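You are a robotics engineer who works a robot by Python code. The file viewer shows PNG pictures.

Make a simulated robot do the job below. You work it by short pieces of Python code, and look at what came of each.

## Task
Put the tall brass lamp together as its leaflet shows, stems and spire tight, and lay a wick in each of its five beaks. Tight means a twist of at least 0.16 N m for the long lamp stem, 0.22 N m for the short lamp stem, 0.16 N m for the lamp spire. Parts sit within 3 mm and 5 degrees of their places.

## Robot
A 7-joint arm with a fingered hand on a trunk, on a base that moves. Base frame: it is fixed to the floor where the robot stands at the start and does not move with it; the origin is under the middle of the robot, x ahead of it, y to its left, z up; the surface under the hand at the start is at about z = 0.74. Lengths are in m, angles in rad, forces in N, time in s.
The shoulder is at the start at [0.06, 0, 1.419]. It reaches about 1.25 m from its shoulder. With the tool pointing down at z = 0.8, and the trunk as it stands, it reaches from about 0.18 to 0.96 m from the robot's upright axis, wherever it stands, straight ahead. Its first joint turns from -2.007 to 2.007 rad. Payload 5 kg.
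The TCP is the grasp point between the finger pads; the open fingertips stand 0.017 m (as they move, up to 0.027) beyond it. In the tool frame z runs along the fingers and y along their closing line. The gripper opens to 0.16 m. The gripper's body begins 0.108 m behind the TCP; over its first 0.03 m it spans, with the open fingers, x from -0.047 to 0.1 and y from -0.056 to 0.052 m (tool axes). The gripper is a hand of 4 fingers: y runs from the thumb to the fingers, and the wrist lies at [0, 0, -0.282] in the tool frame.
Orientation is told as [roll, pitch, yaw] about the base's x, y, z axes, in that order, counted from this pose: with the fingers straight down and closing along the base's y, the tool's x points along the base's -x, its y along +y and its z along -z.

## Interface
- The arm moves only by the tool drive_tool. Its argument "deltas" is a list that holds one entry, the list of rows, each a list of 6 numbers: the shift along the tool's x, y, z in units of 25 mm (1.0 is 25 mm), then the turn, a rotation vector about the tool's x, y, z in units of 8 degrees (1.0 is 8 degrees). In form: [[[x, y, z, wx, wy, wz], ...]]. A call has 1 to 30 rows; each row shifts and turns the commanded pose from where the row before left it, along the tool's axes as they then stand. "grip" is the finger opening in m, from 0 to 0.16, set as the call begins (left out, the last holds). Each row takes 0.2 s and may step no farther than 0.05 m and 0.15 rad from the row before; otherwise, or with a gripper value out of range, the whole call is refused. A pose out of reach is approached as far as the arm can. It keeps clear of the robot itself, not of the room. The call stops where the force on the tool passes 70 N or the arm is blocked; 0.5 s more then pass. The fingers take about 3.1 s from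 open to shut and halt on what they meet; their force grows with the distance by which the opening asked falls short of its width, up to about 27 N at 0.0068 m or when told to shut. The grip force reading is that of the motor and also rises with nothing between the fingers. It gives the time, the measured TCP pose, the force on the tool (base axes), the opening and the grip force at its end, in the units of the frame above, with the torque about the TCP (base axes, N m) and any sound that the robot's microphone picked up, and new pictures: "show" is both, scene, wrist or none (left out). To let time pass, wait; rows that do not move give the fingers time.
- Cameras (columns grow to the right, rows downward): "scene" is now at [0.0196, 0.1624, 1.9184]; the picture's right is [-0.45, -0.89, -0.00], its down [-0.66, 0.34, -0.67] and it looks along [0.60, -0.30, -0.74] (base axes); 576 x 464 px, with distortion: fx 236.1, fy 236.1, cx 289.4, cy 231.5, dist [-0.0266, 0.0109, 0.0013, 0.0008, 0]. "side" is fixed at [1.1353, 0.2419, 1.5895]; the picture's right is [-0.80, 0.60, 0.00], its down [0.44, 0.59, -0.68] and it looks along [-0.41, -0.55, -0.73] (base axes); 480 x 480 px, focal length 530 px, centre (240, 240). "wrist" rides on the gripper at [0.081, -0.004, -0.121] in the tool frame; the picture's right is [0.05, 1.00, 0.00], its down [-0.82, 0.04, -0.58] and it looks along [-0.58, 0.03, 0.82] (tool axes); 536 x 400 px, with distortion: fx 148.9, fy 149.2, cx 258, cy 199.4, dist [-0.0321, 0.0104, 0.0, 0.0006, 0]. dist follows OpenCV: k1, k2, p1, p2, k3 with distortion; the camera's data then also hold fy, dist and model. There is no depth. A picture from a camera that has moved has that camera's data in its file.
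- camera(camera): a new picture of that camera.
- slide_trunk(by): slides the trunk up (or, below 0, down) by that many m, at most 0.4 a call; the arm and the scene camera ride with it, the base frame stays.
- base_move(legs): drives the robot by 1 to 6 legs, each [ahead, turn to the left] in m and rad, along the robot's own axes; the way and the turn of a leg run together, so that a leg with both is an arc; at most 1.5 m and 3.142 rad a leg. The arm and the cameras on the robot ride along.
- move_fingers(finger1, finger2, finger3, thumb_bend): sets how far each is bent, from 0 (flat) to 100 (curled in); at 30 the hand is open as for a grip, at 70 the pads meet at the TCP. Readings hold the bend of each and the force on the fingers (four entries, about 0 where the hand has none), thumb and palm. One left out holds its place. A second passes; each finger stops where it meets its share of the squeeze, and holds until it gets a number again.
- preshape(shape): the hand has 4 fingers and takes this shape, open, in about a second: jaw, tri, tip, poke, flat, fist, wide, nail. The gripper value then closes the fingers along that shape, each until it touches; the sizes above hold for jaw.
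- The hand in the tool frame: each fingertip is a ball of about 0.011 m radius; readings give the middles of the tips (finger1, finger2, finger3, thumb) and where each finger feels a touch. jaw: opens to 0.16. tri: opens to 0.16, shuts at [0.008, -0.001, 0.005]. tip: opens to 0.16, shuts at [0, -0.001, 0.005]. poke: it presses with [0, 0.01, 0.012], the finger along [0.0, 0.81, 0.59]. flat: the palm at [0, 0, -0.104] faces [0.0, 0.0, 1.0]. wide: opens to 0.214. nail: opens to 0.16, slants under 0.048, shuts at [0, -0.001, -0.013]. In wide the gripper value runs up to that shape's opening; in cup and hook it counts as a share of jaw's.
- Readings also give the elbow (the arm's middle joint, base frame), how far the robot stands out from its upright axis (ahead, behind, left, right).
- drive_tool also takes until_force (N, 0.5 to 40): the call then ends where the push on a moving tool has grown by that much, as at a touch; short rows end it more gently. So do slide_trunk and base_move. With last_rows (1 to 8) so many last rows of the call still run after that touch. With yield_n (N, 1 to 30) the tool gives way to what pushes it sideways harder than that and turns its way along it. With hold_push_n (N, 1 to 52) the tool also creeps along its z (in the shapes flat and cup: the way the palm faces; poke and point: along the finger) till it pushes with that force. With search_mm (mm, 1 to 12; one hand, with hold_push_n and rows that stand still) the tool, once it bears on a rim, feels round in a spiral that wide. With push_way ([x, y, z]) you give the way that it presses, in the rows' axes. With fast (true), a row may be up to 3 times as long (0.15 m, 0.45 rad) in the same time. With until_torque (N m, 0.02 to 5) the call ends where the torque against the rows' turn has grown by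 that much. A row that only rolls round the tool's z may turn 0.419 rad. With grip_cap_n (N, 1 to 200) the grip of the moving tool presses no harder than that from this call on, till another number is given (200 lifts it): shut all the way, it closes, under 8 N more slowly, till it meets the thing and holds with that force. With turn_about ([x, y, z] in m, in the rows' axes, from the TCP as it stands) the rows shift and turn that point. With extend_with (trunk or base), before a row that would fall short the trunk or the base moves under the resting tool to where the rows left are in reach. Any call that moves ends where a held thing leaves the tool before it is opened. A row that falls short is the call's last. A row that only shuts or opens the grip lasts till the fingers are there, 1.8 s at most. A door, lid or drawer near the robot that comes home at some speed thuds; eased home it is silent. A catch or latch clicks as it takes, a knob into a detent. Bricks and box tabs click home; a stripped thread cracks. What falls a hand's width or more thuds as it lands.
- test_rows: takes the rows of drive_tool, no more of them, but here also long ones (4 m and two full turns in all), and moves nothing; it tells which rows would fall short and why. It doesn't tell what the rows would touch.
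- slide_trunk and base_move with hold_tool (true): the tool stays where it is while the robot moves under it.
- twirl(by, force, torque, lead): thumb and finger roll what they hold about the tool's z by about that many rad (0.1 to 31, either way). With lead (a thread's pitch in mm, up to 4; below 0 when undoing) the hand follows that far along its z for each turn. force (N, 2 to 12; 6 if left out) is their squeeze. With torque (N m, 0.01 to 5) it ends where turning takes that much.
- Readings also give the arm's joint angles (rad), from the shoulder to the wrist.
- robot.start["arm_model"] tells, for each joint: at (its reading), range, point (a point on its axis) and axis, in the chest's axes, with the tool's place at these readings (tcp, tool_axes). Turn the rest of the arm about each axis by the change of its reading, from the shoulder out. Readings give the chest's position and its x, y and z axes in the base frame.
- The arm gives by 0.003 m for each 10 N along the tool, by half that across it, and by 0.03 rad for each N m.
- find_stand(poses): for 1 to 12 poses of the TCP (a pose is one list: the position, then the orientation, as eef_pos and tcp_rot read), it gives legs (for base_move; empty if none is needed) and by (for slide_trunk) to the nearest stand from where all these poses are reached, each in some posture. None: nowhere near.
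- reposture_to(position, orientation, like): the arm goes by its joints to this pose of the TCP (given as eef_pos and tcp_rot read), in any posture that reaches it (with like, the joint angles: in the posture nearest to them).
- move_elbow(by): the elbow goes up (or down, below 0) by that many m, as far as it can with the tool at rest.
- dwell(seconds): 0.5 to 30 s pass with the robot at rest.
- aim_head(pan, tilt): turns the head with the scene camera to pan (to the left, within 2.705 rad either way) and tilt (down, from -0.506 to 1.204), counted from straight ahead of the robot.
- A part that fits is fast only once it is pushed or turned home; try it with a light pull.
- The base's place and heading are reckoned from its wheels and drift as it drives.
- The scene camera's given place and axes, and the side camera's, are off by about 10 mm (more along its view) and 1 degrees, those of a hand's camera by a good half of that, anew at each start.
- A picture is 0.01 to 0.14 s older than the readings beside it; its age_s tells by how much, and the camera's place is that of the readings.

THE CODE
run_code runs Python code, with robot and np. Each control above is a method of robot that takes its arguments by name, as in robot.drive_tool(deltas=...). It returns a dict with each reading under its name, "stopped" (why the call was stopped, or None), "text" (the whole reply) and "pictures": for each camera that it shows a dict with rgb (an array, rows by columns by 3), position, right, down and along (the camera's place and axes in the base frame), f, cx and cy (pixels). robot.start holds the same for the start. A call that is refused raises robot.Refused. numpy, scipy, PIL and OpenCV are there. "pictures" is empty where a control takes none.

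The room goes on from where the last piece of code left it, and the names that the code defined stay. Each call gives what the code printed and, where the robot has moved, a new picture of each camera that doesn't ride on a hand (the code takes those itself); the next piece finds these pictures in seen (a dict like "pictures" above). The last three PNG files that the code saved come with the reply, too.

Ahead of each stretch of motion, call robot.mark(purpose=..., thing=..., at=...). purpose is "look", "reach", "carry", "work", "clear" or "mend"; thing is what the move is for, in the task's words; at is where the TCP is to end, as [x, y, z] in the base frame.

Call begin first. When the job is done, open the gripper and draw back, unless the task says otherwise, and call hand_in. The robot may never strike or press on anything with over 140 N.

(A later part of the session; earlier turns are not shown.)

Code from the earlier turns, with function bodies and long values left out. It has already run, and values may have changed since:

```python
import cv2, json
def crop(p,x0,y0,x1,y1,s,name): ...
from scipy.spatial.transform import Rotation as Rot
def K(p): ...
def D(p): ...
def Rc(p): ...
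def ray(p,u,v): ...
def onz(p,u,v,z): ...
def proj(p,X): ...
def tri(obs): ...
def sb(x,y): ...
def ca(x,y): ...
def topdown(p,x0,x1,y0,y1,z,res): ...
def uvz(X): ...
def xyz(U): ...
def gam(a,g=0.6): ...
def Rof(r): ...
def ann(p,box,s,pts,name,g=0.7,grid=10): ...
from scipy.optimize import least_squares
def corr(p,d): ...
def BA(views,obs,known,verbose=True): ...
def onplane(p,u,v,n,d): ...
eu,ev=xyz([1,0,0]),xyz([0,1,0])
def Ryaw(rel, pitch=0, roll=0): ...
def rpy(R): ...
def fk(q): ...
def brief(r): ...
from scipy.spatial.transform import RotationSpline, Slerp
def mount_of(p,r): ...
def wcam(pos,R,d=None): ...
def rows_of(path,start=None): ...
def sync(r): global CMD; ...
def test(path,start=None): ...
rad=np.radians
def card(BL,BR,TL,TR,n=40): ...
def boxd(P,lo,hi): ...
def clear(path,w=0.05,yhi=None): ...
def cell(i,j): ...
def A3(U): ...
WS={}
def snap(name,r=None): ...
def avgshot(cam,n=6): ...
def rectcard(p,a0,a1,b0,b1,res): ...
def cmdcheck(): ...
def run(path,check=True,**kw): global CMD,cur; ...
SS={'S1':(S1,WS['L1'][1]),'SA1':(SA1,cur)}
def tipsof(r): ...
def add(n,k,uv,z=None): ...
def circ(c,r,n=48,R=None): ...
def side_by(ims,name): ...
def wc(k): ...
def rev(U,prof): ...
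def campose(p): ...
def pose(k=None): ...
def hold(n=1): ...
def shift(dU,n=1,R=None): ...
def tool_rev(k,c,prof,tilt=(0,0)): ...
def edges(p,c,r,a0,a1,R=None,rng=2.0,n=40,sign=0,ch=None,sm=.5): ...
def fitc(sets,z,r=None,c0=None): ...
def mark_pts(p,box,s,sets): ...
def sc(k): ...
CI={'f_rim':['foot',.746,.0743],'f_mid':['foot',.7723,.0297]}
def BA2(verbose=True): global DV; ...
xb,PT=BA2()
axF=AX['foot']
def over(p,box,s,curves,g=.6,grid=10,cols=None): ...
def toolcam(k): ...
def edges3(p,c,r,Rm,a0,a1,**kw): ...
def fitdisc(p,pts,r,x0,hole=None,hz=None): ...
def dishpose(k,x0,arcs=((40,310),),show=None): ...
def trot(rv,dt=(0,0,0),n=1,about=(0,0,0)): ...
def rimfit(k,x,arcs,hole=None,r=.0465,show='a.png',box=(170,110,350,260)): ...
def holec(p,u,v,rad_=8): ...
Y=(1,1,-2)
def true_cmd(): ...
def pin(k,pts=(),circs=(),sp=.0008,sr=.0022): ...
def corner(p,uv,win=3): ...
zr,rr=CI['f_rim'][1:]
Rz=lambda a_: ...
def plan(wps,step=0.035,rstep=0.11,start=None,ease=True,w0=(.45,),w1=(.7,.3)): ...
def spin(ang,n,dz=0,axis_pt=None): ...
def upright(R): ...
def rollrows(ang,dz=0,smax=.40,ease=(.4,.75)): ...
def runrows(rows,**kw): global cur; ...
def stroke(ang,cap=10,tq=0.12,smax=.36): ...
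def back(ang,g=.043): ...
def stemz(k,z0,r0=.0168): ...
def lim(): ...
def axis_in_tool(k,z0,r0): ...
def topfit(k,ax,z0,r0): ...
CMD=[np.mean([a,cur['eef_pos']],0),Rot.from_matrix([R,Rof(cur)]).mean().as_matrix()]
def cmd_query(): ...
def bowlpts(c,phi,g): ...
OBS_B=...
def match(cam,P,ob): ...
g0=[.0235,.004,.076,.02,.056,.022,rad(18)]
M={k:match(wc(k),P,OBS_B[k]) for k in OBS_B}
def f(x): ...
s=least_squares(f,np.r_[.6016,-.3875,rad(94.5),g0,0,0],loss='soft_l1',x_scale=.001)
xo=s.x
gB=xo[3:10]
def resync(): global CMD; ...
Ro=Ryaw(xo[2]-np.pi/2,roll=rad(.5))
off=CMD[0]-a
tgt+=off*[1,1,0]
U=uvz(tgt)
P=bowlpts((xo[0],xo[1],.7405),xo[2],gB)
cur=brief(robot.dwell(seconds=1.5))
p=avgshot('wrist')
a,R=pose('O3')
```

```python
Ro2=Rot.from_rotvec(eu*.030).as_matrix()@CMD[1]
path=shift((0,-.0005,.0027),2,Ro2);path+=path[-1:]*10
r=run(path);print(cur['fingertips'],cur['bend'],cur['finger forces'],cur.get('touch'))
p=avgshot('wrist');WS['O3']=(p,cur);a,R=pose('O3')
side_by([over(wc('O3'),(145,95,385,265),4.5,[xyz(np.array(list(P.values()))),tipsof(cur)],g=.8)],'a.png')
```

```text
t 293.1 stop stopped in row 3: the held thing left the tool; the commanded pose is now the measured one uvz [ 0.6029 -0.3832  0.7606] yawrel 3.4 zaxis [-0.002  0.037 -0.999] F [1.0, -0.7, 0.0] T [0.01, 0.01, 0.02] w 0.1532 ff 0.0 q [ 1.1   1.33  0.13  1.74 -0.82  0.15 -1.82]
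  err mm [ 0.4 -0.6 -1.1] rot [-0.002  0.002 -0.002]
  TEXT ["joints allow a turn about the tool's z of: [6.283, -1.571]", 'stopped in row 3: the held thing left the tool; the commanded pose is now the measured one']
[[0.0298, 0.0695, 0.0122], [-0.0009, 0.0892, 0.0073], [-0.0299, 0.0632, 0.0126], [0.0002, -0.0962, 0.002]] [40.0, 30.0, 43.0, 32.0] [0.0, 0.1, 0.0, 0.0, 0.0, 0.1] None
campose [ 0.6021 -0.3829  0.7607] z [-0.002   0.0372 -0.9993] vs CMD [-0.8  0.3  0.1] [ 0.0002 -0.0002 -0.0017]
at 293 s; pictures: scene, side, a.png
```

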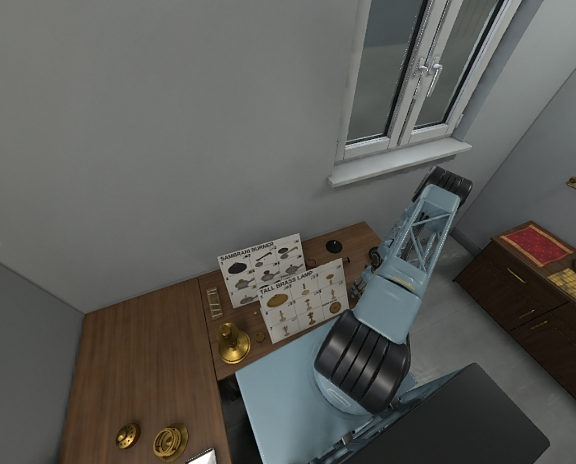

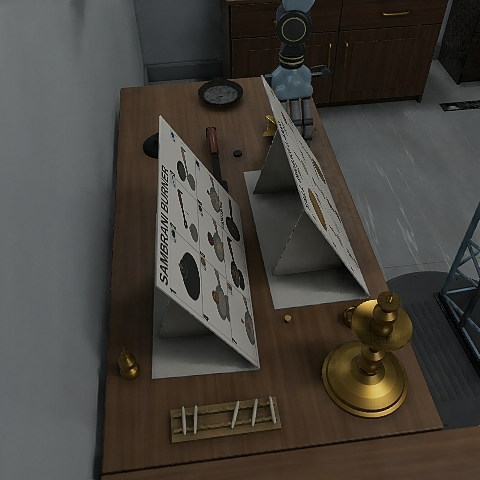

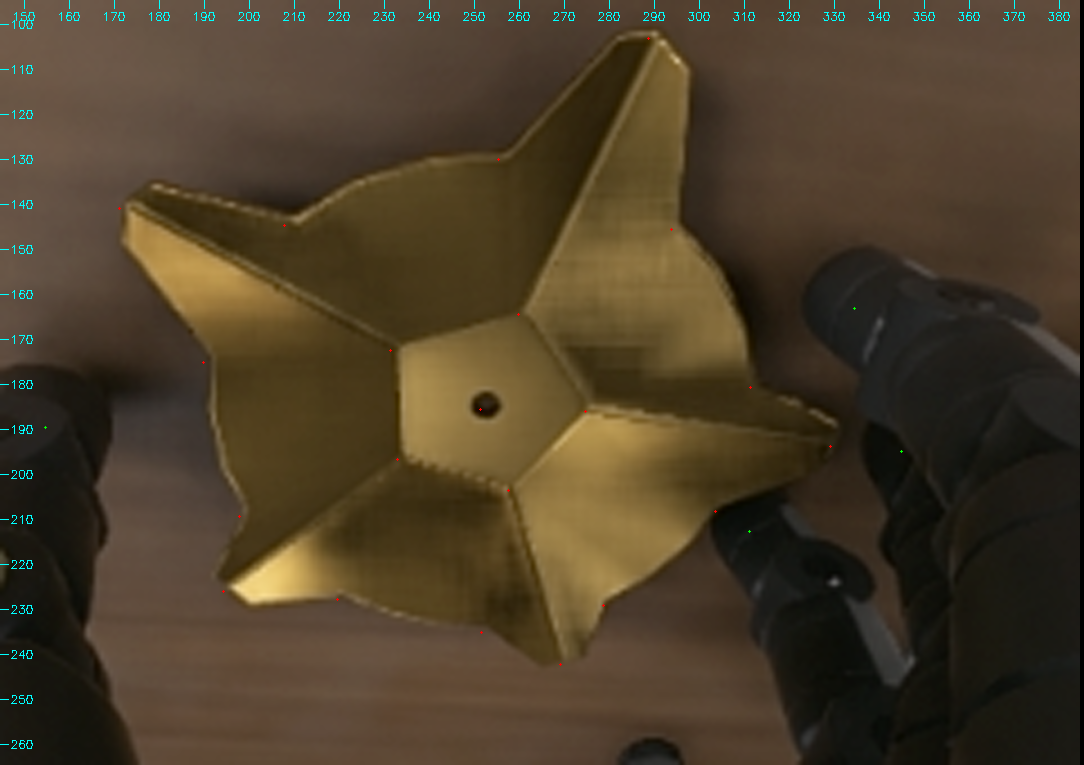

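```python
cur=brief(robot.move_fingers(finger1=53,finger3=53,thumb_bend=46));print(cur['fingertips'],cur['bend'],cur['finger forces'],cur.get('touch'))
cur=brief(robot.dwell(seconds=1.0));print(cur['fingertips'],cur['bend'],cur['finger forces'],cur.get('touch'))
p=avgshot('wrist');WS['O3']=(p,cur);a,R=pose('O3')
side_by([over(wc('O3'),(145,95,385,265),4.5,[xyz(np.array(list(P.values()))),tipsof(cur)],g=.8)],'a.png')
```

```text
t 294.5 stop None uvz [ 0.6027 -0.3832  0.7606] yawrel 3.4 zaxis [-0.     0.035 -0.999] F [0.5, -0.3, -0.4] T [0.01, 0.0, -0.02] w 0.1393 ff 0.1 q [ 1.1   1.33  0.13  1.74 -0.82  0.15 -1.82]
[[0.0304, 0.0624, 0.0118], [-0.0009, 0.0892, 0.0073], [-0.0296, 0.0613, 0.0113], [0.0001, -0.0882, 0.0041]] [43.0, 30.0, 44.0, 34.0] [0.0, 0.1, 0.0, 0.0, 0.1, 0.0] None
t 295.5 stop None uvz [ 0.6027 -0.3832  0.7606] yawrel 3.4 zaxis [-0.     0.035 -0.999] F [-0.3, 0.0, 0.1] T [0.02, -0.01, 0.03] w 0.1244 ff 0.2 q [ 1.1   1.33  0.13  1.74 -0.82  0.15 -1.82]
[[0.0305, 0.0552, 0.0097], [-0.0009, 0.0892, 0.0073], [-0.03, 0.0531, 0.0091], [0.0007, -0.0817, 0.0053]] [47.0, 30.0, 48.0, 36.0] [0.0, 0.0, 0.4, 0.0, 0.0, 0.0] [None, None, [-0.0268, 0.0439, 0.0051], None]
campose [ 0.6019 -0.3828  0.7607] z [-0.002   0.0369 -0.9993] vs CMD [-1.   0.4  0.1] [ 0.     -0.0002 -0.0016]
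at 295 s; pictures: scene, side, a.png
```

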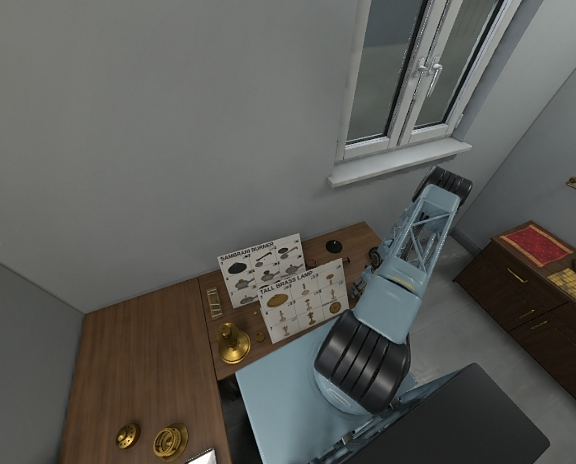

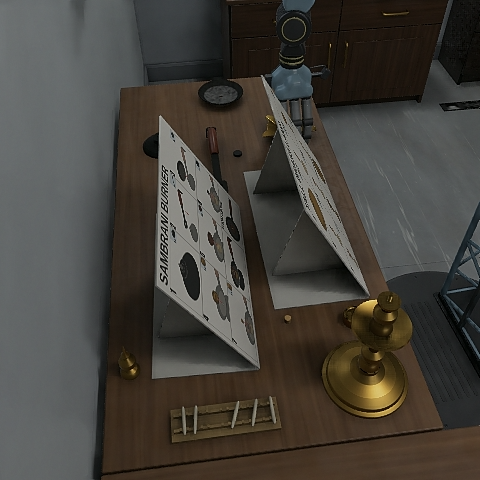

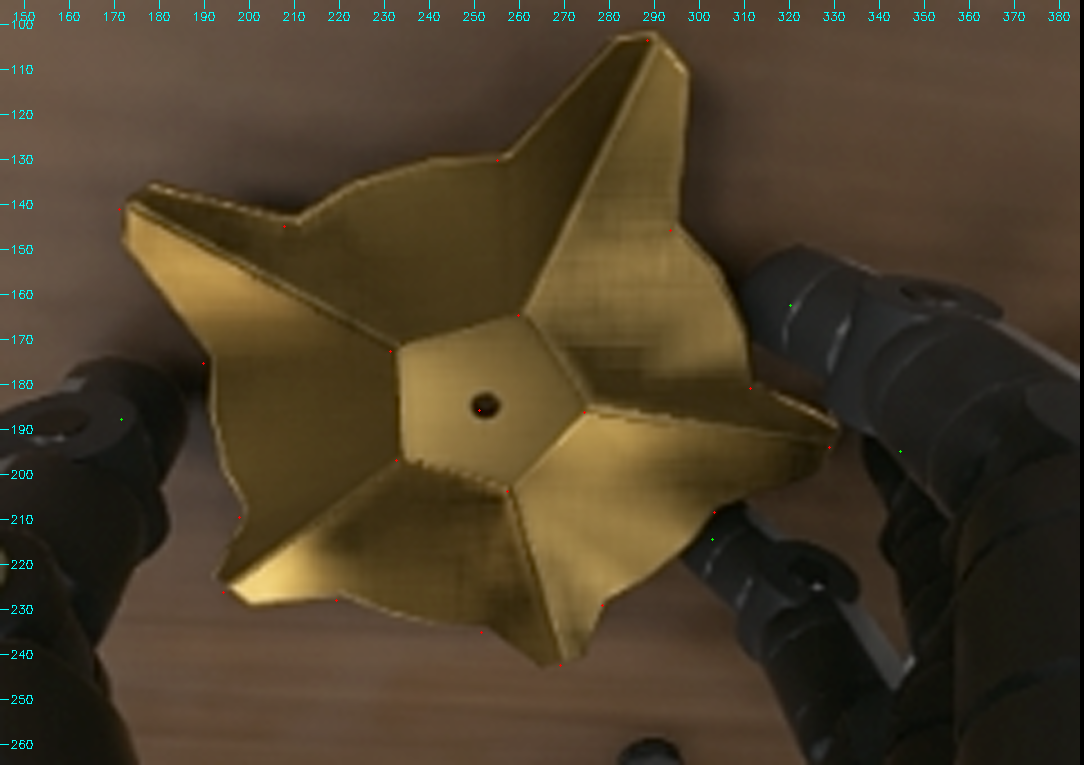

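```python
for i in range(3):
    cur=brief(robot.dwell(seconds=1.5 if i==0 else 1.0));print(cur['fingertips'],cur['bend'],cur['finger forces'],cur.get('touch'))
    if cur['finger forces'][4]>5: break
p=avgshot('wrist');WS['O3']=(p,cur);a,R=pose('O3')
side_by([over(wc('O3'),(145,95,385,265),4.5,[xyz(np.array(list(P.values()))),tipsof(cur)],g=.8)],'a.png')
```

```text
t 297.0 stop None uvz [ 0.6028 -0.3834  0.7601] yawrel 3.4 zaxis [-0.     0.035 -0.999] F [-0.1, 0.7, -0.5] T [-0.01, -0.02, -0.02] w 0.1106 ff 7.1 q [ 1.1   1.33  0.13  1.74 -0.82  0.15 -1.82]
[[0.0295, 0.0483, 0.0074], [-0.0009, 0.0892, 0.0073], [-0.0306, 0.0487, 0.0077], [0.0006, -0.073, 0.0052]] [51.0, 30.0, 50.0, 44.0] [5.4, 0.0, 1.8, 0.1, 7.7, 0.0] [[0.0276, 0.0426, 0.004], None, [-0.027, 0.0408, 0.0042], [-0.0006, -0.0628, -0.0011]]
campose [ 0.6018 -0.3835  0.7613] z [-0.0017  0.0356 -0.9994] vs CMD [-1.1 -0.3  0.7] [-0.0014 -0.0006  0.0013]
at 297 s; pictures: scene, side, a.png
```

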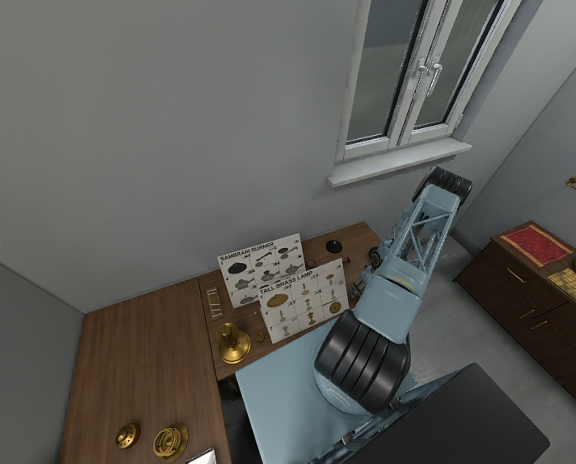

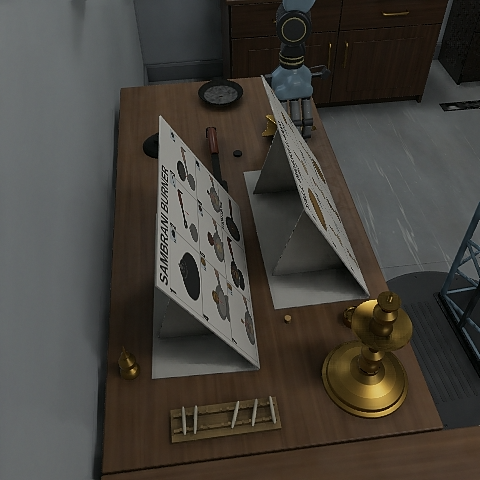

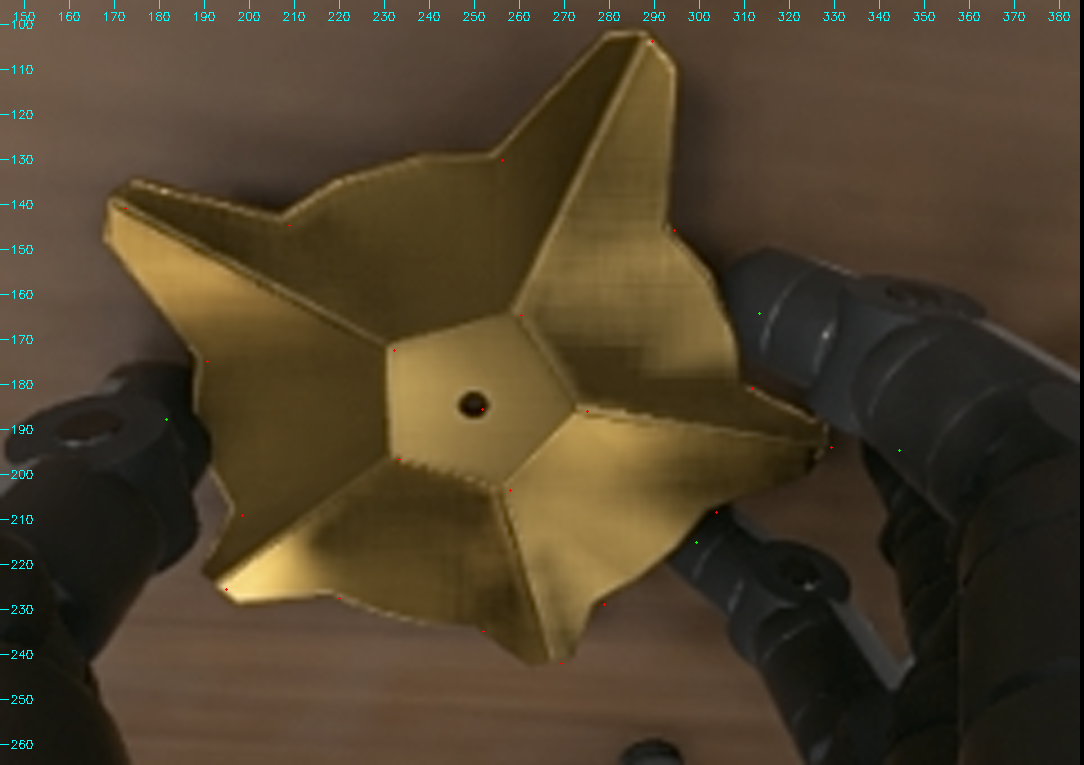

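```python
cur=brief(robot.move_fingers(finger1=54,finger3=54,thumb_bend=48));print(cur['fingertips'],cur['bend'],cur['finger forces'],cur.get('touch'))
resync()
robot.mark(purpose='carry',thing='five-beaked lamp bowl',at=A3((*axF,.99)))
path=shift((0,0,.015),5);path+=path[-1:]*3
r=run(path);print(cur['fingertips'],cur['bend'],cur['finger forces'])
p=avgshot('wrist');WS['O4']=(p,cur);a,R=pose('O4')
side_by([over(wc('O3'),(160,95,345,255),4.5,[],g=.8),over(wc('O4'),(160,95,345,255),4.5,[],g=.8)],'a.png')
```

```text
t 297.8 stop None uvz [ 0.602  -0.3838  0.7615] yawrel 3.4 zaxis [-0.003  0.037 -0.999] F [-0.6, -0.2, 0.0] T [0.01, -0.02, -0.01] w 0.1095 ff 9.8 q [ 1.1   1.33  0.13  1.74 -0.82  0.15 -1.82]
[[0.0295, 0.0483, 0.0074], [-0.0009, 0.0892, 0.0073], [-0.0303, 0.0485, 0.007], [-0.0001, -0.0718, 0.0049]] [50.0, 30.0, 51.0, 44.0] [5.0, 0.0, 4.9, 0.1, 10.0, 0.0] [[0.0267, 0.0432, 0.0018], None, [-0.0265, 0.0427, 0.0034], [0.0004, -0.0605, -0.0007]]
t 299.5 stop None uvz [ 0.6036 -0.3829  0.7776] yawrel 3.4 zaxis [-0.003  0.037 -0.999] F [0.4, 0.0, -1.8] T [0.04, -0.02, 0.01] w 0.1086 ff 9.3 q [ 1.11  1.3   0.14  1.76 -0.82  0.16 -1.82]
  err mm [ 1.6 -0.1  0.9] rot [ 0.003  0.001 -0.001]
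  TEXT ['mean force: [-0.01, -0.12, -2.72]', 'touch: [[0.0254, 0.0435, 0.0007], -, [-0.028, 0.0437, 0.0008], [0.0006, -0.0608, -0.0006]]', "joints allow a turn about the tool's z of: [6.283, -1.571]"]
[[0.0295, 0.0483, 0.0074], [-0.0009, 0.0892, 0.0073], [-0.0303, 0.0495, 0.0076], [0.0004, -0.0717, 0.0052]] [51.0, 30.0, 51.0, 44.0] [4.6, 0.0, 4.6, 0.0, 9.1, 0.0]
campose [ 0.6029 -0.3829  0.7768] z [-0.0014  0.0378 -0.9993] vs CMD [ 0.9 -0.1  0.1] [ 0.0041 -0.0006 -0.0003]
at 300 s; pictures: scene, side, a.png
```

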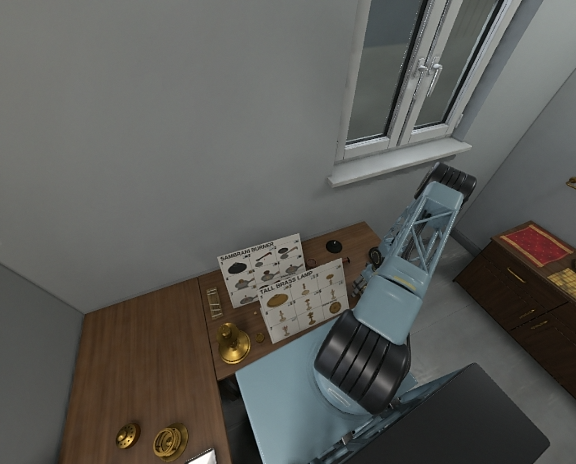

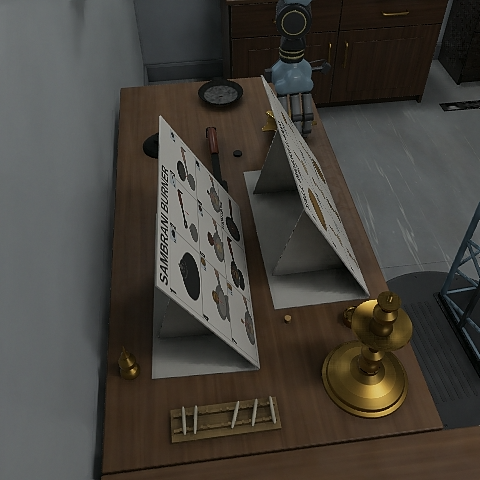

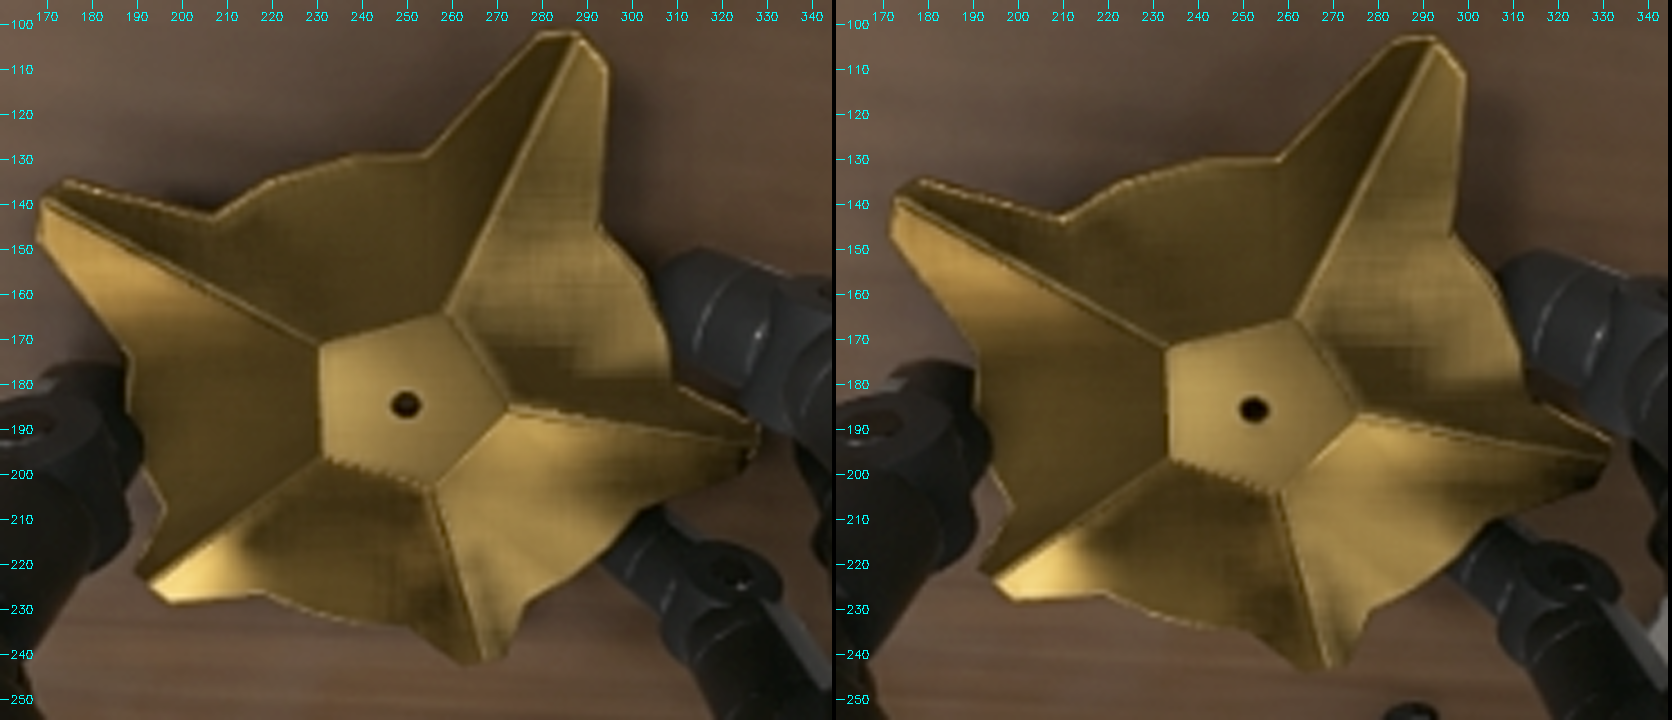

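```python
def bowl_in_tool(k,ob,x0):
    T=toolcam(k);P0_=bowlpts((0,0,0),0,gB);names=list(P0_);X=np.array([P0_[n] for n in names])
    def tf(x): return x[:3]+X@(Rot.from_rotvec([x[3],x[4],0]).as_matrix()@np.diag([-1,1,-1.])@Rz(x[5])).T
    uv=proj(T,tf(np.array(x0)));idx=[];tg=[]
    for kind,l in ob.items():
        ii=[i for i,n in enumerate(names) if n[0] in {'n':'ab'}.get(kind,kind)]
        for q in l: idx.append(ii[np.linalg.norm(uv[ii]-q,axis=1).argmin()]);tg.append(q)
    s=least_squares(lambda x:(proj(T,tf(x))[idx]-tg).ravel(),x0,loss='soft_l1',f_scale=.5,x_scale=[.001]*3+[.02]*3)
    print(k,'base centre mm',(s.x[:3]*1000).round(1),'deg',np.degrees(s.x[3:]).round(1),s.fun.std().round(2));return s.x
ob4=dict(h=[(252.3,185.7)],p=[(262,165),(275.5,186.5),(258,204),(233.3,196.3),(233.3,172)],t=[(291.8,103.3),(331.3,196),(269.8,243),(194.7,224),(173.3,138.5)],n=[(258,130.3),(296.3,146.3),(313,182.5),(304.3,210.5),(278.3,229.7),(251.3,234.7),(219.3,226.3),(198.7,208.3),(191.3,173.3),(210,143.3)])
xw=bowl_in_tool('O4',ob4,[0,-.005,.019,0,0,np.pi/2])
Rb=Ryaw(rad(60))@Rot.from_rotvec([-rad(.7),0,0]).as_matrix()
print(uvz(Rb@Rot.from_rotvec([xw[3],xw[4],0]).as_matrix()[:,2]))
end=uvz(xyz((*axF,.996))-Rb@xw[:3]);print(end)
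R1=CMD[1];Rm_=Slerp([0,1],Rot.from_matrix([R1,Rb]))
path=plan([((.602,-.385,.82),R1),((.602,-.385,.99),R1),((.615,-.28,1.06),Rm_(.15).as_matrix()),((.635,.02,1.065),Rm_(.55).as_matrix()),((.612,.29,1.06),Rm_(.95).as_matrix()),((end[0],end[1]-.002,1.04),Rb),(end,Rb)],step=.04,w0=(.25,.6))
print(len(path));clear(path,.16)
r=run(path);print(cur['finger forces'])
p=avgshot('wrist');WS['O5']=(p,cur);a,R=pose('O5');SS['O5']=(avgshot('side'),cur)
Pw=bowlpts(uvz(a+R@xw[:3]),rad(60)+xw[5],gB)
cv=rev((*axF,.7906),[(.0035,.1925),(.0744,-.0452),(.0465,.118)])+[xyz(np.array(list(Pw.values())))]
side_by([over(wc('O5'),(165,85,345,255),5,cv),over(sc('O5'),(330,235,460,375),6,cv)],'a.png')
```

```text
O4 base centre mm [-0.  -4.9 19.5] deg [ 0.4  0.3 89.2] 0.32
[-0.0072 -0.001  -1.    ]
[0.6027 0.348  1.0156]
28
leaflet mm [ 36  36  35  34  37  47  61  67  71  68  61  60  53  46  44  43  43  43  43  43  42  42  41  41  66  98 107 107] wall min 362
t 305.6 stop None uvz [0.6025 0.3482 1.0144] yawrel 59.8 zaxis [-0.015  0.009 -1.   ] F [0.7, 0.5, -2.2] T [0.0, 0.03, -0.01] w 0.095 ff 6.3 q [-0.5   0.76  0.12  2.32 -0.77  0.1  -1.2 ]
  err mm [-0.2  0.3 -1.2] rot [ 0.002  0.004 -0.003]
  TEXT ['touch: [[0.0265, 0.0459, -0.0144], [-0.0036, 0.0747, -0.02], [-0.028, 0.048, -0.0148], [-0.0008, -0.0563, 0.0004]]', "joints allow a turn about the tool's z of: [6.283, -2.269]"]
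[2.1, 1.2, 3.5, 0.0, 6.4, 0.0]
campose [0.6016 0.3485 1.0148] z [-0.0136  0.0093 -0.9999] vs CMD [-1.1  0.6 -0.8] [ 0.0031  0.003  -0.0041]
at 306 s; pictures: scene, side, a.png
```

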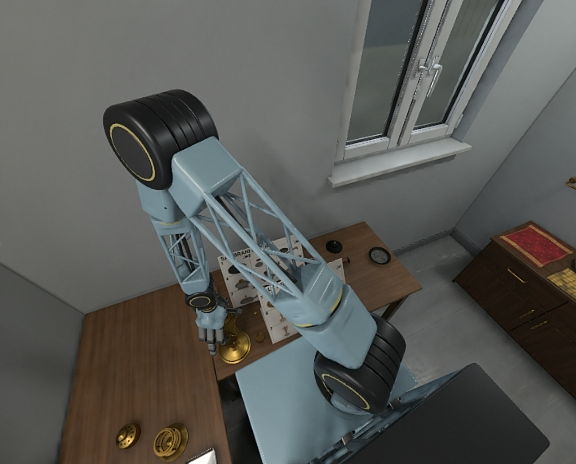

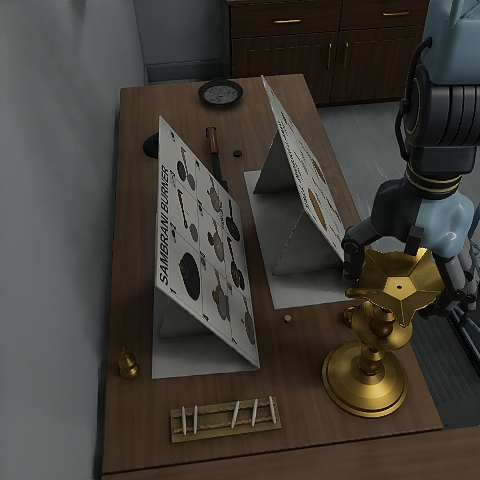

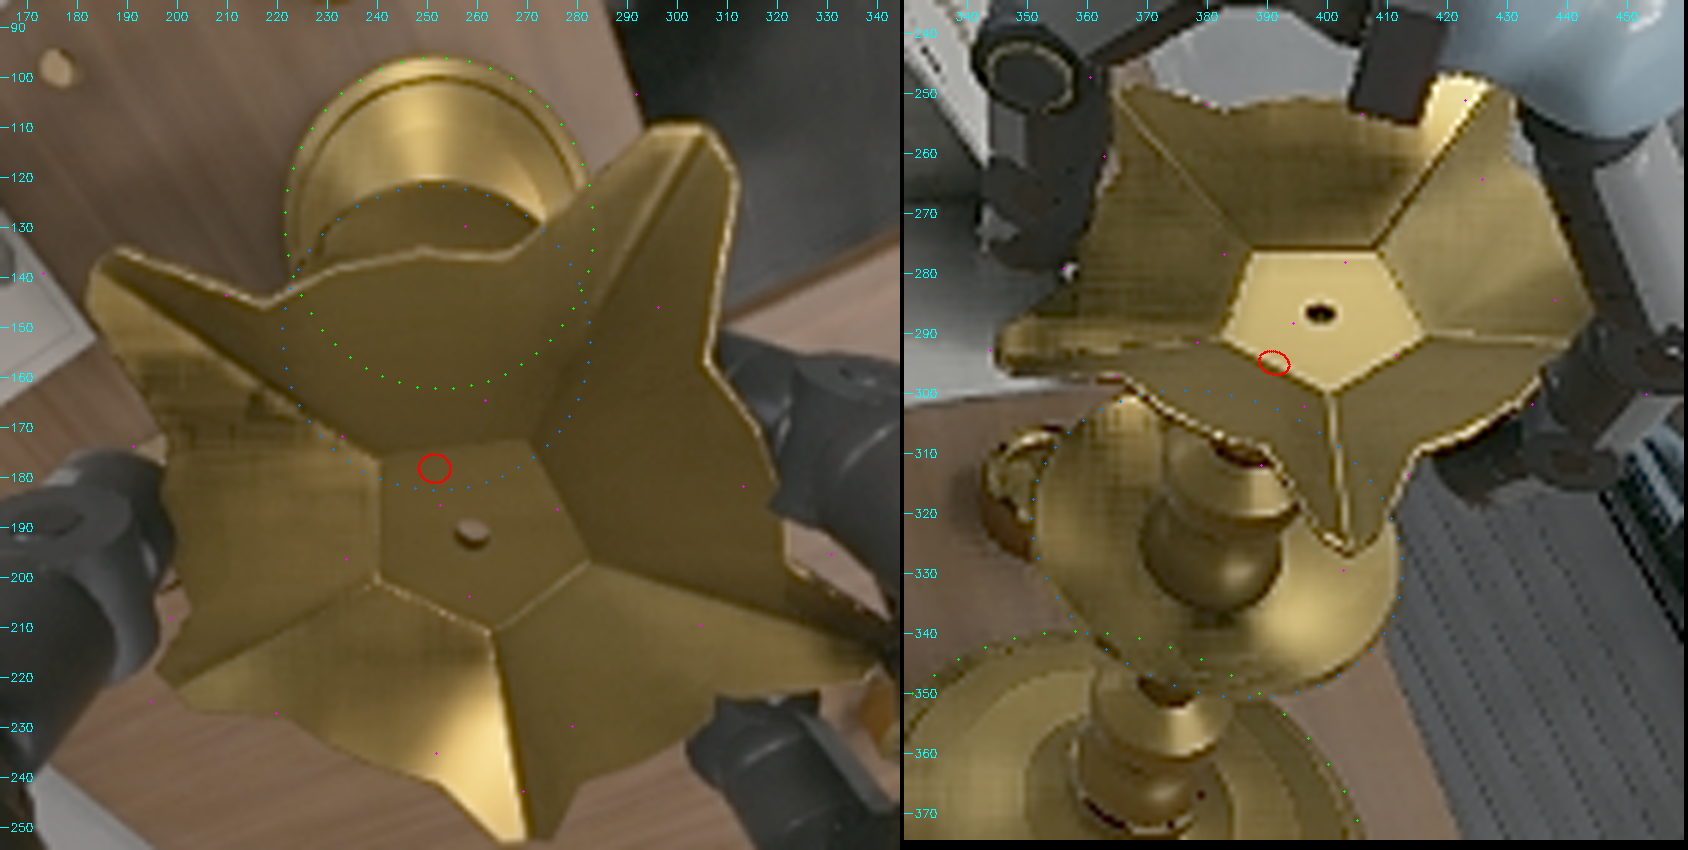

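```python
ob5=dict(h=[(258.8,191)],p=[(270,172.5),(282.5,197),(262.5,211),(239.7,201),(240.3,176.3)],t=[(305,110.3),(270,252),(199,221),(184.7,138)],n=[(267,135.5),(306,156.5),(322,197.5),(280.3,241),(252.5,241.3),(223,227.5),(202.5,207.5),(198,173),(217.5,145.3)])
xw=bowl_in_tool('O5',ob5,[0,.002,.012,-.14,0,rad(87)])
sb5=dict(h=[(398.8,286.7)],p=[(387.3,276),(408.3,276),(416.7,290.7),(400.5,299.7),(382.5,290.7)],t=[(403.5,326.5),(344.7,293),(365,250.5),(426,248.5)])
def bowl_world(sets,x0):
    P0_=bowlpts((0,0,0),0,gB);names=list(P0_);X=np.array([P0_[n] for n in names])
    def tf(x): return xyz(x[:3]+X@(Rot.from_rotvec([x[3],x[4],0]).as_matrix()@Rz(x[5])).T)
    L=[]
    for cam,ob in sets:
        uv=proj(cam,tf(np.array(x0)));idx=[];tg=[]
        for kind,l in ob.items():
            ii=[i for i,n in enumerate(names) if n[0] in {'n':'ab'}.get(kind,kind)]
            for q in l: idx.append(ii[np.linalg.norm(uv[ii]-q,axis=1).argmin()]);tg.append(q)
        L.append((cam,idx,np.array(tg)))
    s=least_squares(lambda x:np.concatenate([(proj(cam,tf(x))[idx]-tg).ravel() for cam,idx,tg in L]),x0,loss='soft_l1',f_scale=.5,x_scale=[.001]*3+[.02]*3)
    print('bowl base',s.x[:3].round(4),'deg',np.degrees(s.x[3:]).round(1),s.fun.std().round(2));return s.x
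n_=-uvz(R@Rot.from_rotvec([xw[3],xw[4],0]).as_matrix()[:,2]);x0=np.r_[uvz(a+R@xw[:3]),-n_[1],n_[0],rad(60)+xw[5]];print(x0)
W=wc('O5');e=edges(W,xyz((*axF,zr)),rr_:=CI['f_rim'][2],160,320,ch=Y,sign=-1,rng=2);print(fitc([(W,e)],zr,rr_,(*axF,zr,rr_)))
Wp=pin('O5',[(PT['pellet'],(176.3,98)),(PT['sambBL'],(183.3,152))],[((*axF,zr),rr_,e)])
bowl_world([(Wp,ob5)],x0);bowl_world([(sc('O5'),sb5)],x0);xwW=bowl_world([(Wp,ob5),(sc('O5'),sb5)],x0)
```

```text
O5 base centre mm [-2.4  2.3 12.1] deg [-9.9 -0.2 87. ] 0.59
[0.6006 0.3519 1.0027 0.0987 0.1596 2.5659]
(array([0.607 , 0.3454, 0.7454, 0.0745]), 1.04, 39)
pin O5 [ 0.1  0.2 -0.  -0.3  0.8 -0.7] [[-0.8, 0.6], [0.5, 0.4]]
bowl base [0.6005 0.3522 1.0029] deg [  5.7   9.2 146.8] 0.59
bowl base [0.5994 0.3468 0.9984] deg [  5.1   8.  146.7] 0.74
bowl base [0.6006 0.3518 1.0033] deg [  5.6   9.2 146.8] 0.88
at 306 s; pictures: none, as the robot has not moved
```

```python
resync()
cb=xyz(xwW[:3]);nb=xyz(Rot.from_rotvec([xwW[3],xwW[4],0]).as_matrix()[:,2])
ax_=np.cross(nb,[0,0,1]);ax_*=np.arcsin(np.linalg.norm(ax_))/np.linalg.norm(ax_)
tg=xyz((*axF,.991));path=[]
for f_ in [.1,.3,.55,.78,.93,1]:
    Q=Rot.from_rotvec(ax_*f_).as_matrix();path.append((cb+(tg-cb)*[f_,f_,f_**2]+Q@(CMD[0]-cb),Q@CMD[1]))
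r=run(path);print(cur['finger forces'])
p=avgshot('wrist');WS['O6']=(p,cur);a,R=pose('O6');SS['O6']=(avgshot('side'),cur)
Pw=bowlpts((*axF,.991),xwW[5],gB)
cv=rev((*axF,.7906),[(.0035,.1925),(.0744,-.0452),(.0465,.118)])+[xyz(np.array(list(Pw.values())))]
side_by([over(wc('O6'),(165,85,345,255),5,cv),over(sc('O6'),(330,235,460,375),6,cv)],'a.png')
side_by([over(wc('O6'),(235,165,285,215),14,[xyz(np.array(list(Pw.values())))]),over(sc('O6'),(370,268,420,318),14,[xyz(np.array(list(Pw.values())))])],'b.png')
```

```text
t 307.4 stop None uvz [0.6082 0.3428 1.0039] yawrel 59.7 zaxis [ 0.149 -0.087 -0.985] F [0.1, 0.0, -2.4] T [0.03, 0.04, 0.01] w 0.0949 ff 6.2 q [-0.97  0.81 -0.27  2.34 -0.71 -0.04 -1.06]
  err mm [1.3 0.5 0.4] rot [ 0.006  0.    -0.004]
  TEXT ['touch: [[0.0264, 0.046, -0.0144], [-0.0038, 0.0755, -0.0204], [-0.0278, 0.048, -0.0151], [-0.0016, -0.0558, 0.001]]', "joints allow a turn about the tool's z of: [6.283, -2.793]"]
[2.4, 1.4, 3.6, 0.0, 6.2, 0.0]
campose [0.6073 0.3433 1.004 ] z [ 0.149  -0.0884 -0.9849] vs CMD [0.3 0.9 0.6] [ 0.0041  0.     -0.0032]
at 307 s; pictures: scene, side, a.png, b.png
```

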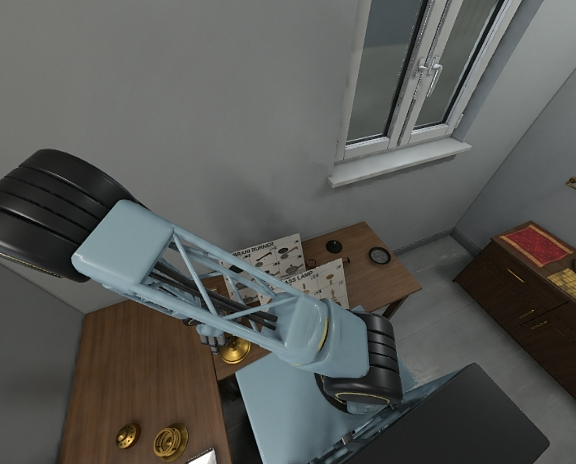

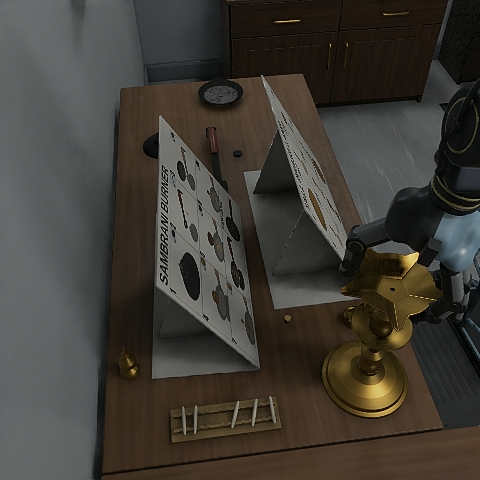

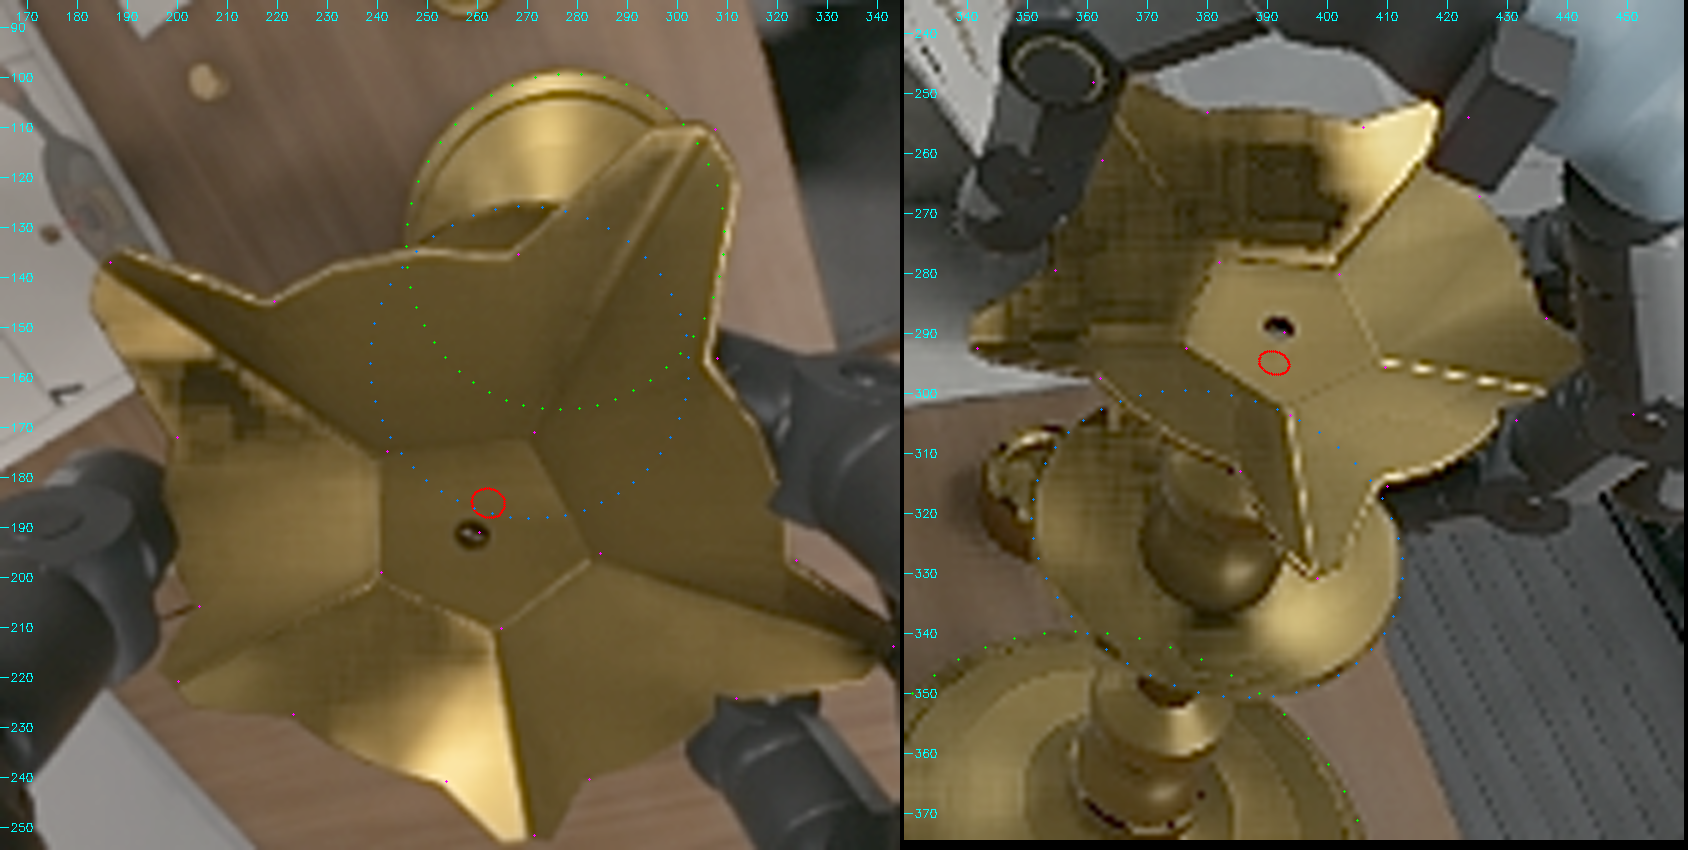

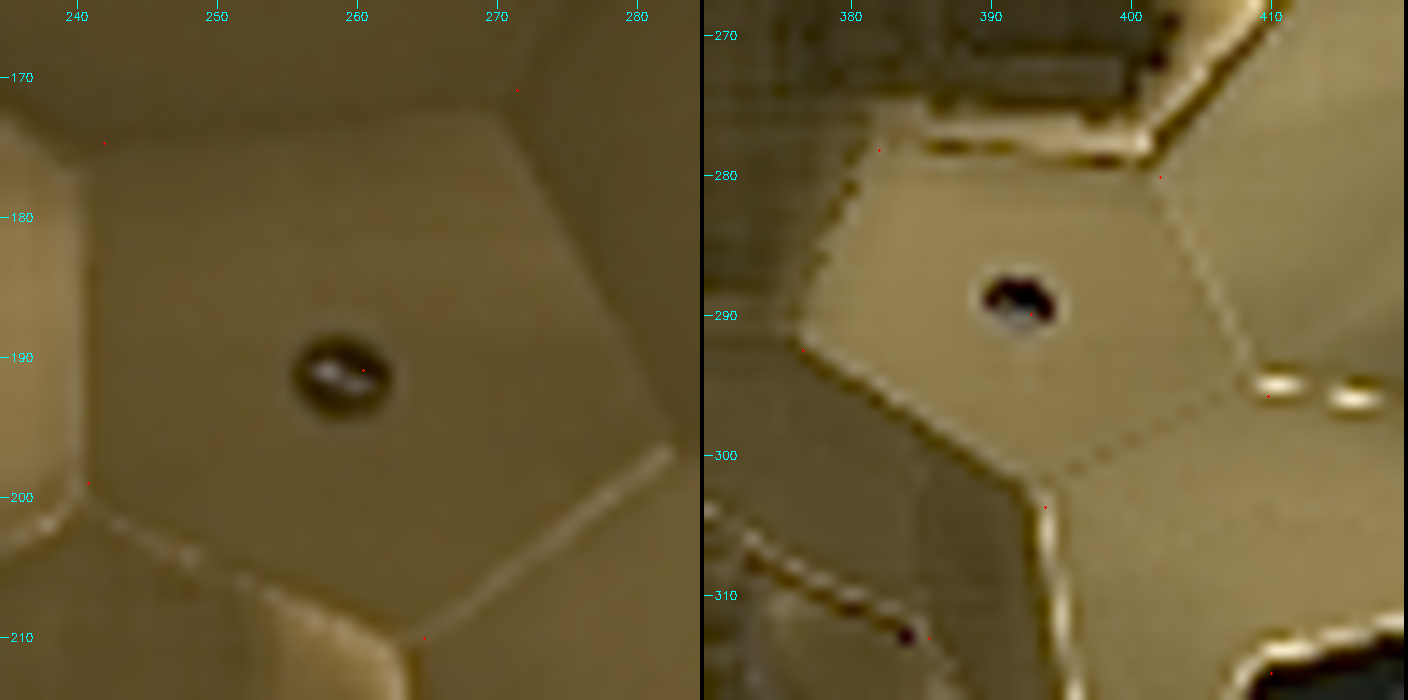

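```python
W=wc('O6');e=edges(W,xyz((*axF,zr)),rr_,200,330,ch=Y,sign=-1,rng=2)
Wp=pin('O6',[(PT['pellet'],(205.3,100.7))],[((*axF,zr),rr_,e)])
X,res=tri([(Wp,258.9,191.4),(sc('O6'),392,289)]);print(uvz(X),res)
d=np.array([axF[0],axF[1]-.0003,0])-uvz(X)*[1,1,0];print(d)
p0=CMD[0].copy();R_=CMD[1]
path=[(p0+xyz(d*f_)-[0,0,z],R_) for f_,z in [(.7,.001),(1,.003)]+[(1,z) for z in np.arange(.005,.0291,.002)]]
r=run(path,until_force=3.2);print(cur['finger forces'])
p=avgshot('wrist');WS['O7']=(p,cur);a,R=pose('O7');SS['O7']=(avgshot('side'),cur)
Pw=bowlpts((*axF,.9695),xwW[5],gB)
cv=rev((*axF,.7906),[(.0035,.1925),(.0744,-.0452),(.0465,.118)])+[xyz(np.array(list(Pw.values())))]
side_by([over(wc('O7'),(165,85,345,255),5,cv),over(sc('O7'),(330,235,460,375),6,cv)],'a.png')
```

```text
pin O6 [ 0.5  0.1  0.3 -0.7  1.4  0.4] [[-0.2, 0.2]]
[0.6077 0.3451 0.9964] [array([-0.4, -0.1]), array([0.3, 0.1])]
[-0.0009  0.0002  0.    ]
t 310.6 stop stopped in row 14: the force on the tool changed by as much as was asked; the commanded pose now lies on the row's line, as far along as the tool got uvz [0.607  0.3435 0.983 ] yawrel 59.8 zaxis [ 0.15  -0.089 -0.985] F [0.9, -2.8, -0.6] T [-0.01, 0.01, -0.02] w 0.1003 ff 4.0 q [-1.    0.87 -0.3   2.33 -0.69 -0.08 -1.05]
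  err mm [1.  1.  8.5] rot [ 0.003 -0.    -0.002]
  TEXT ['touch: [-, [-0.003, 0.0747, -0.0214], -, [-0.0012, -0.0546, 0.0002]]', "joints allow a turn about the tool's z of: [6.283, -2.793]", "stopped in row 14: the force on the tool changed by as much as was asked; the commanded pose now lies on the row's line, as far along as the tool got"]
[0.0, 2.3, 0.4, 0.0, 5.2, 0.0]
campose [0.6059 0.344  0.9824] z [ 0.149  -0.0902 -0.9847] vs CMD [-1.1  0.5 -0.6] [-0.0008  0.0005 -0.0009]
at 311 s; pictures: scene, side, a.png
```

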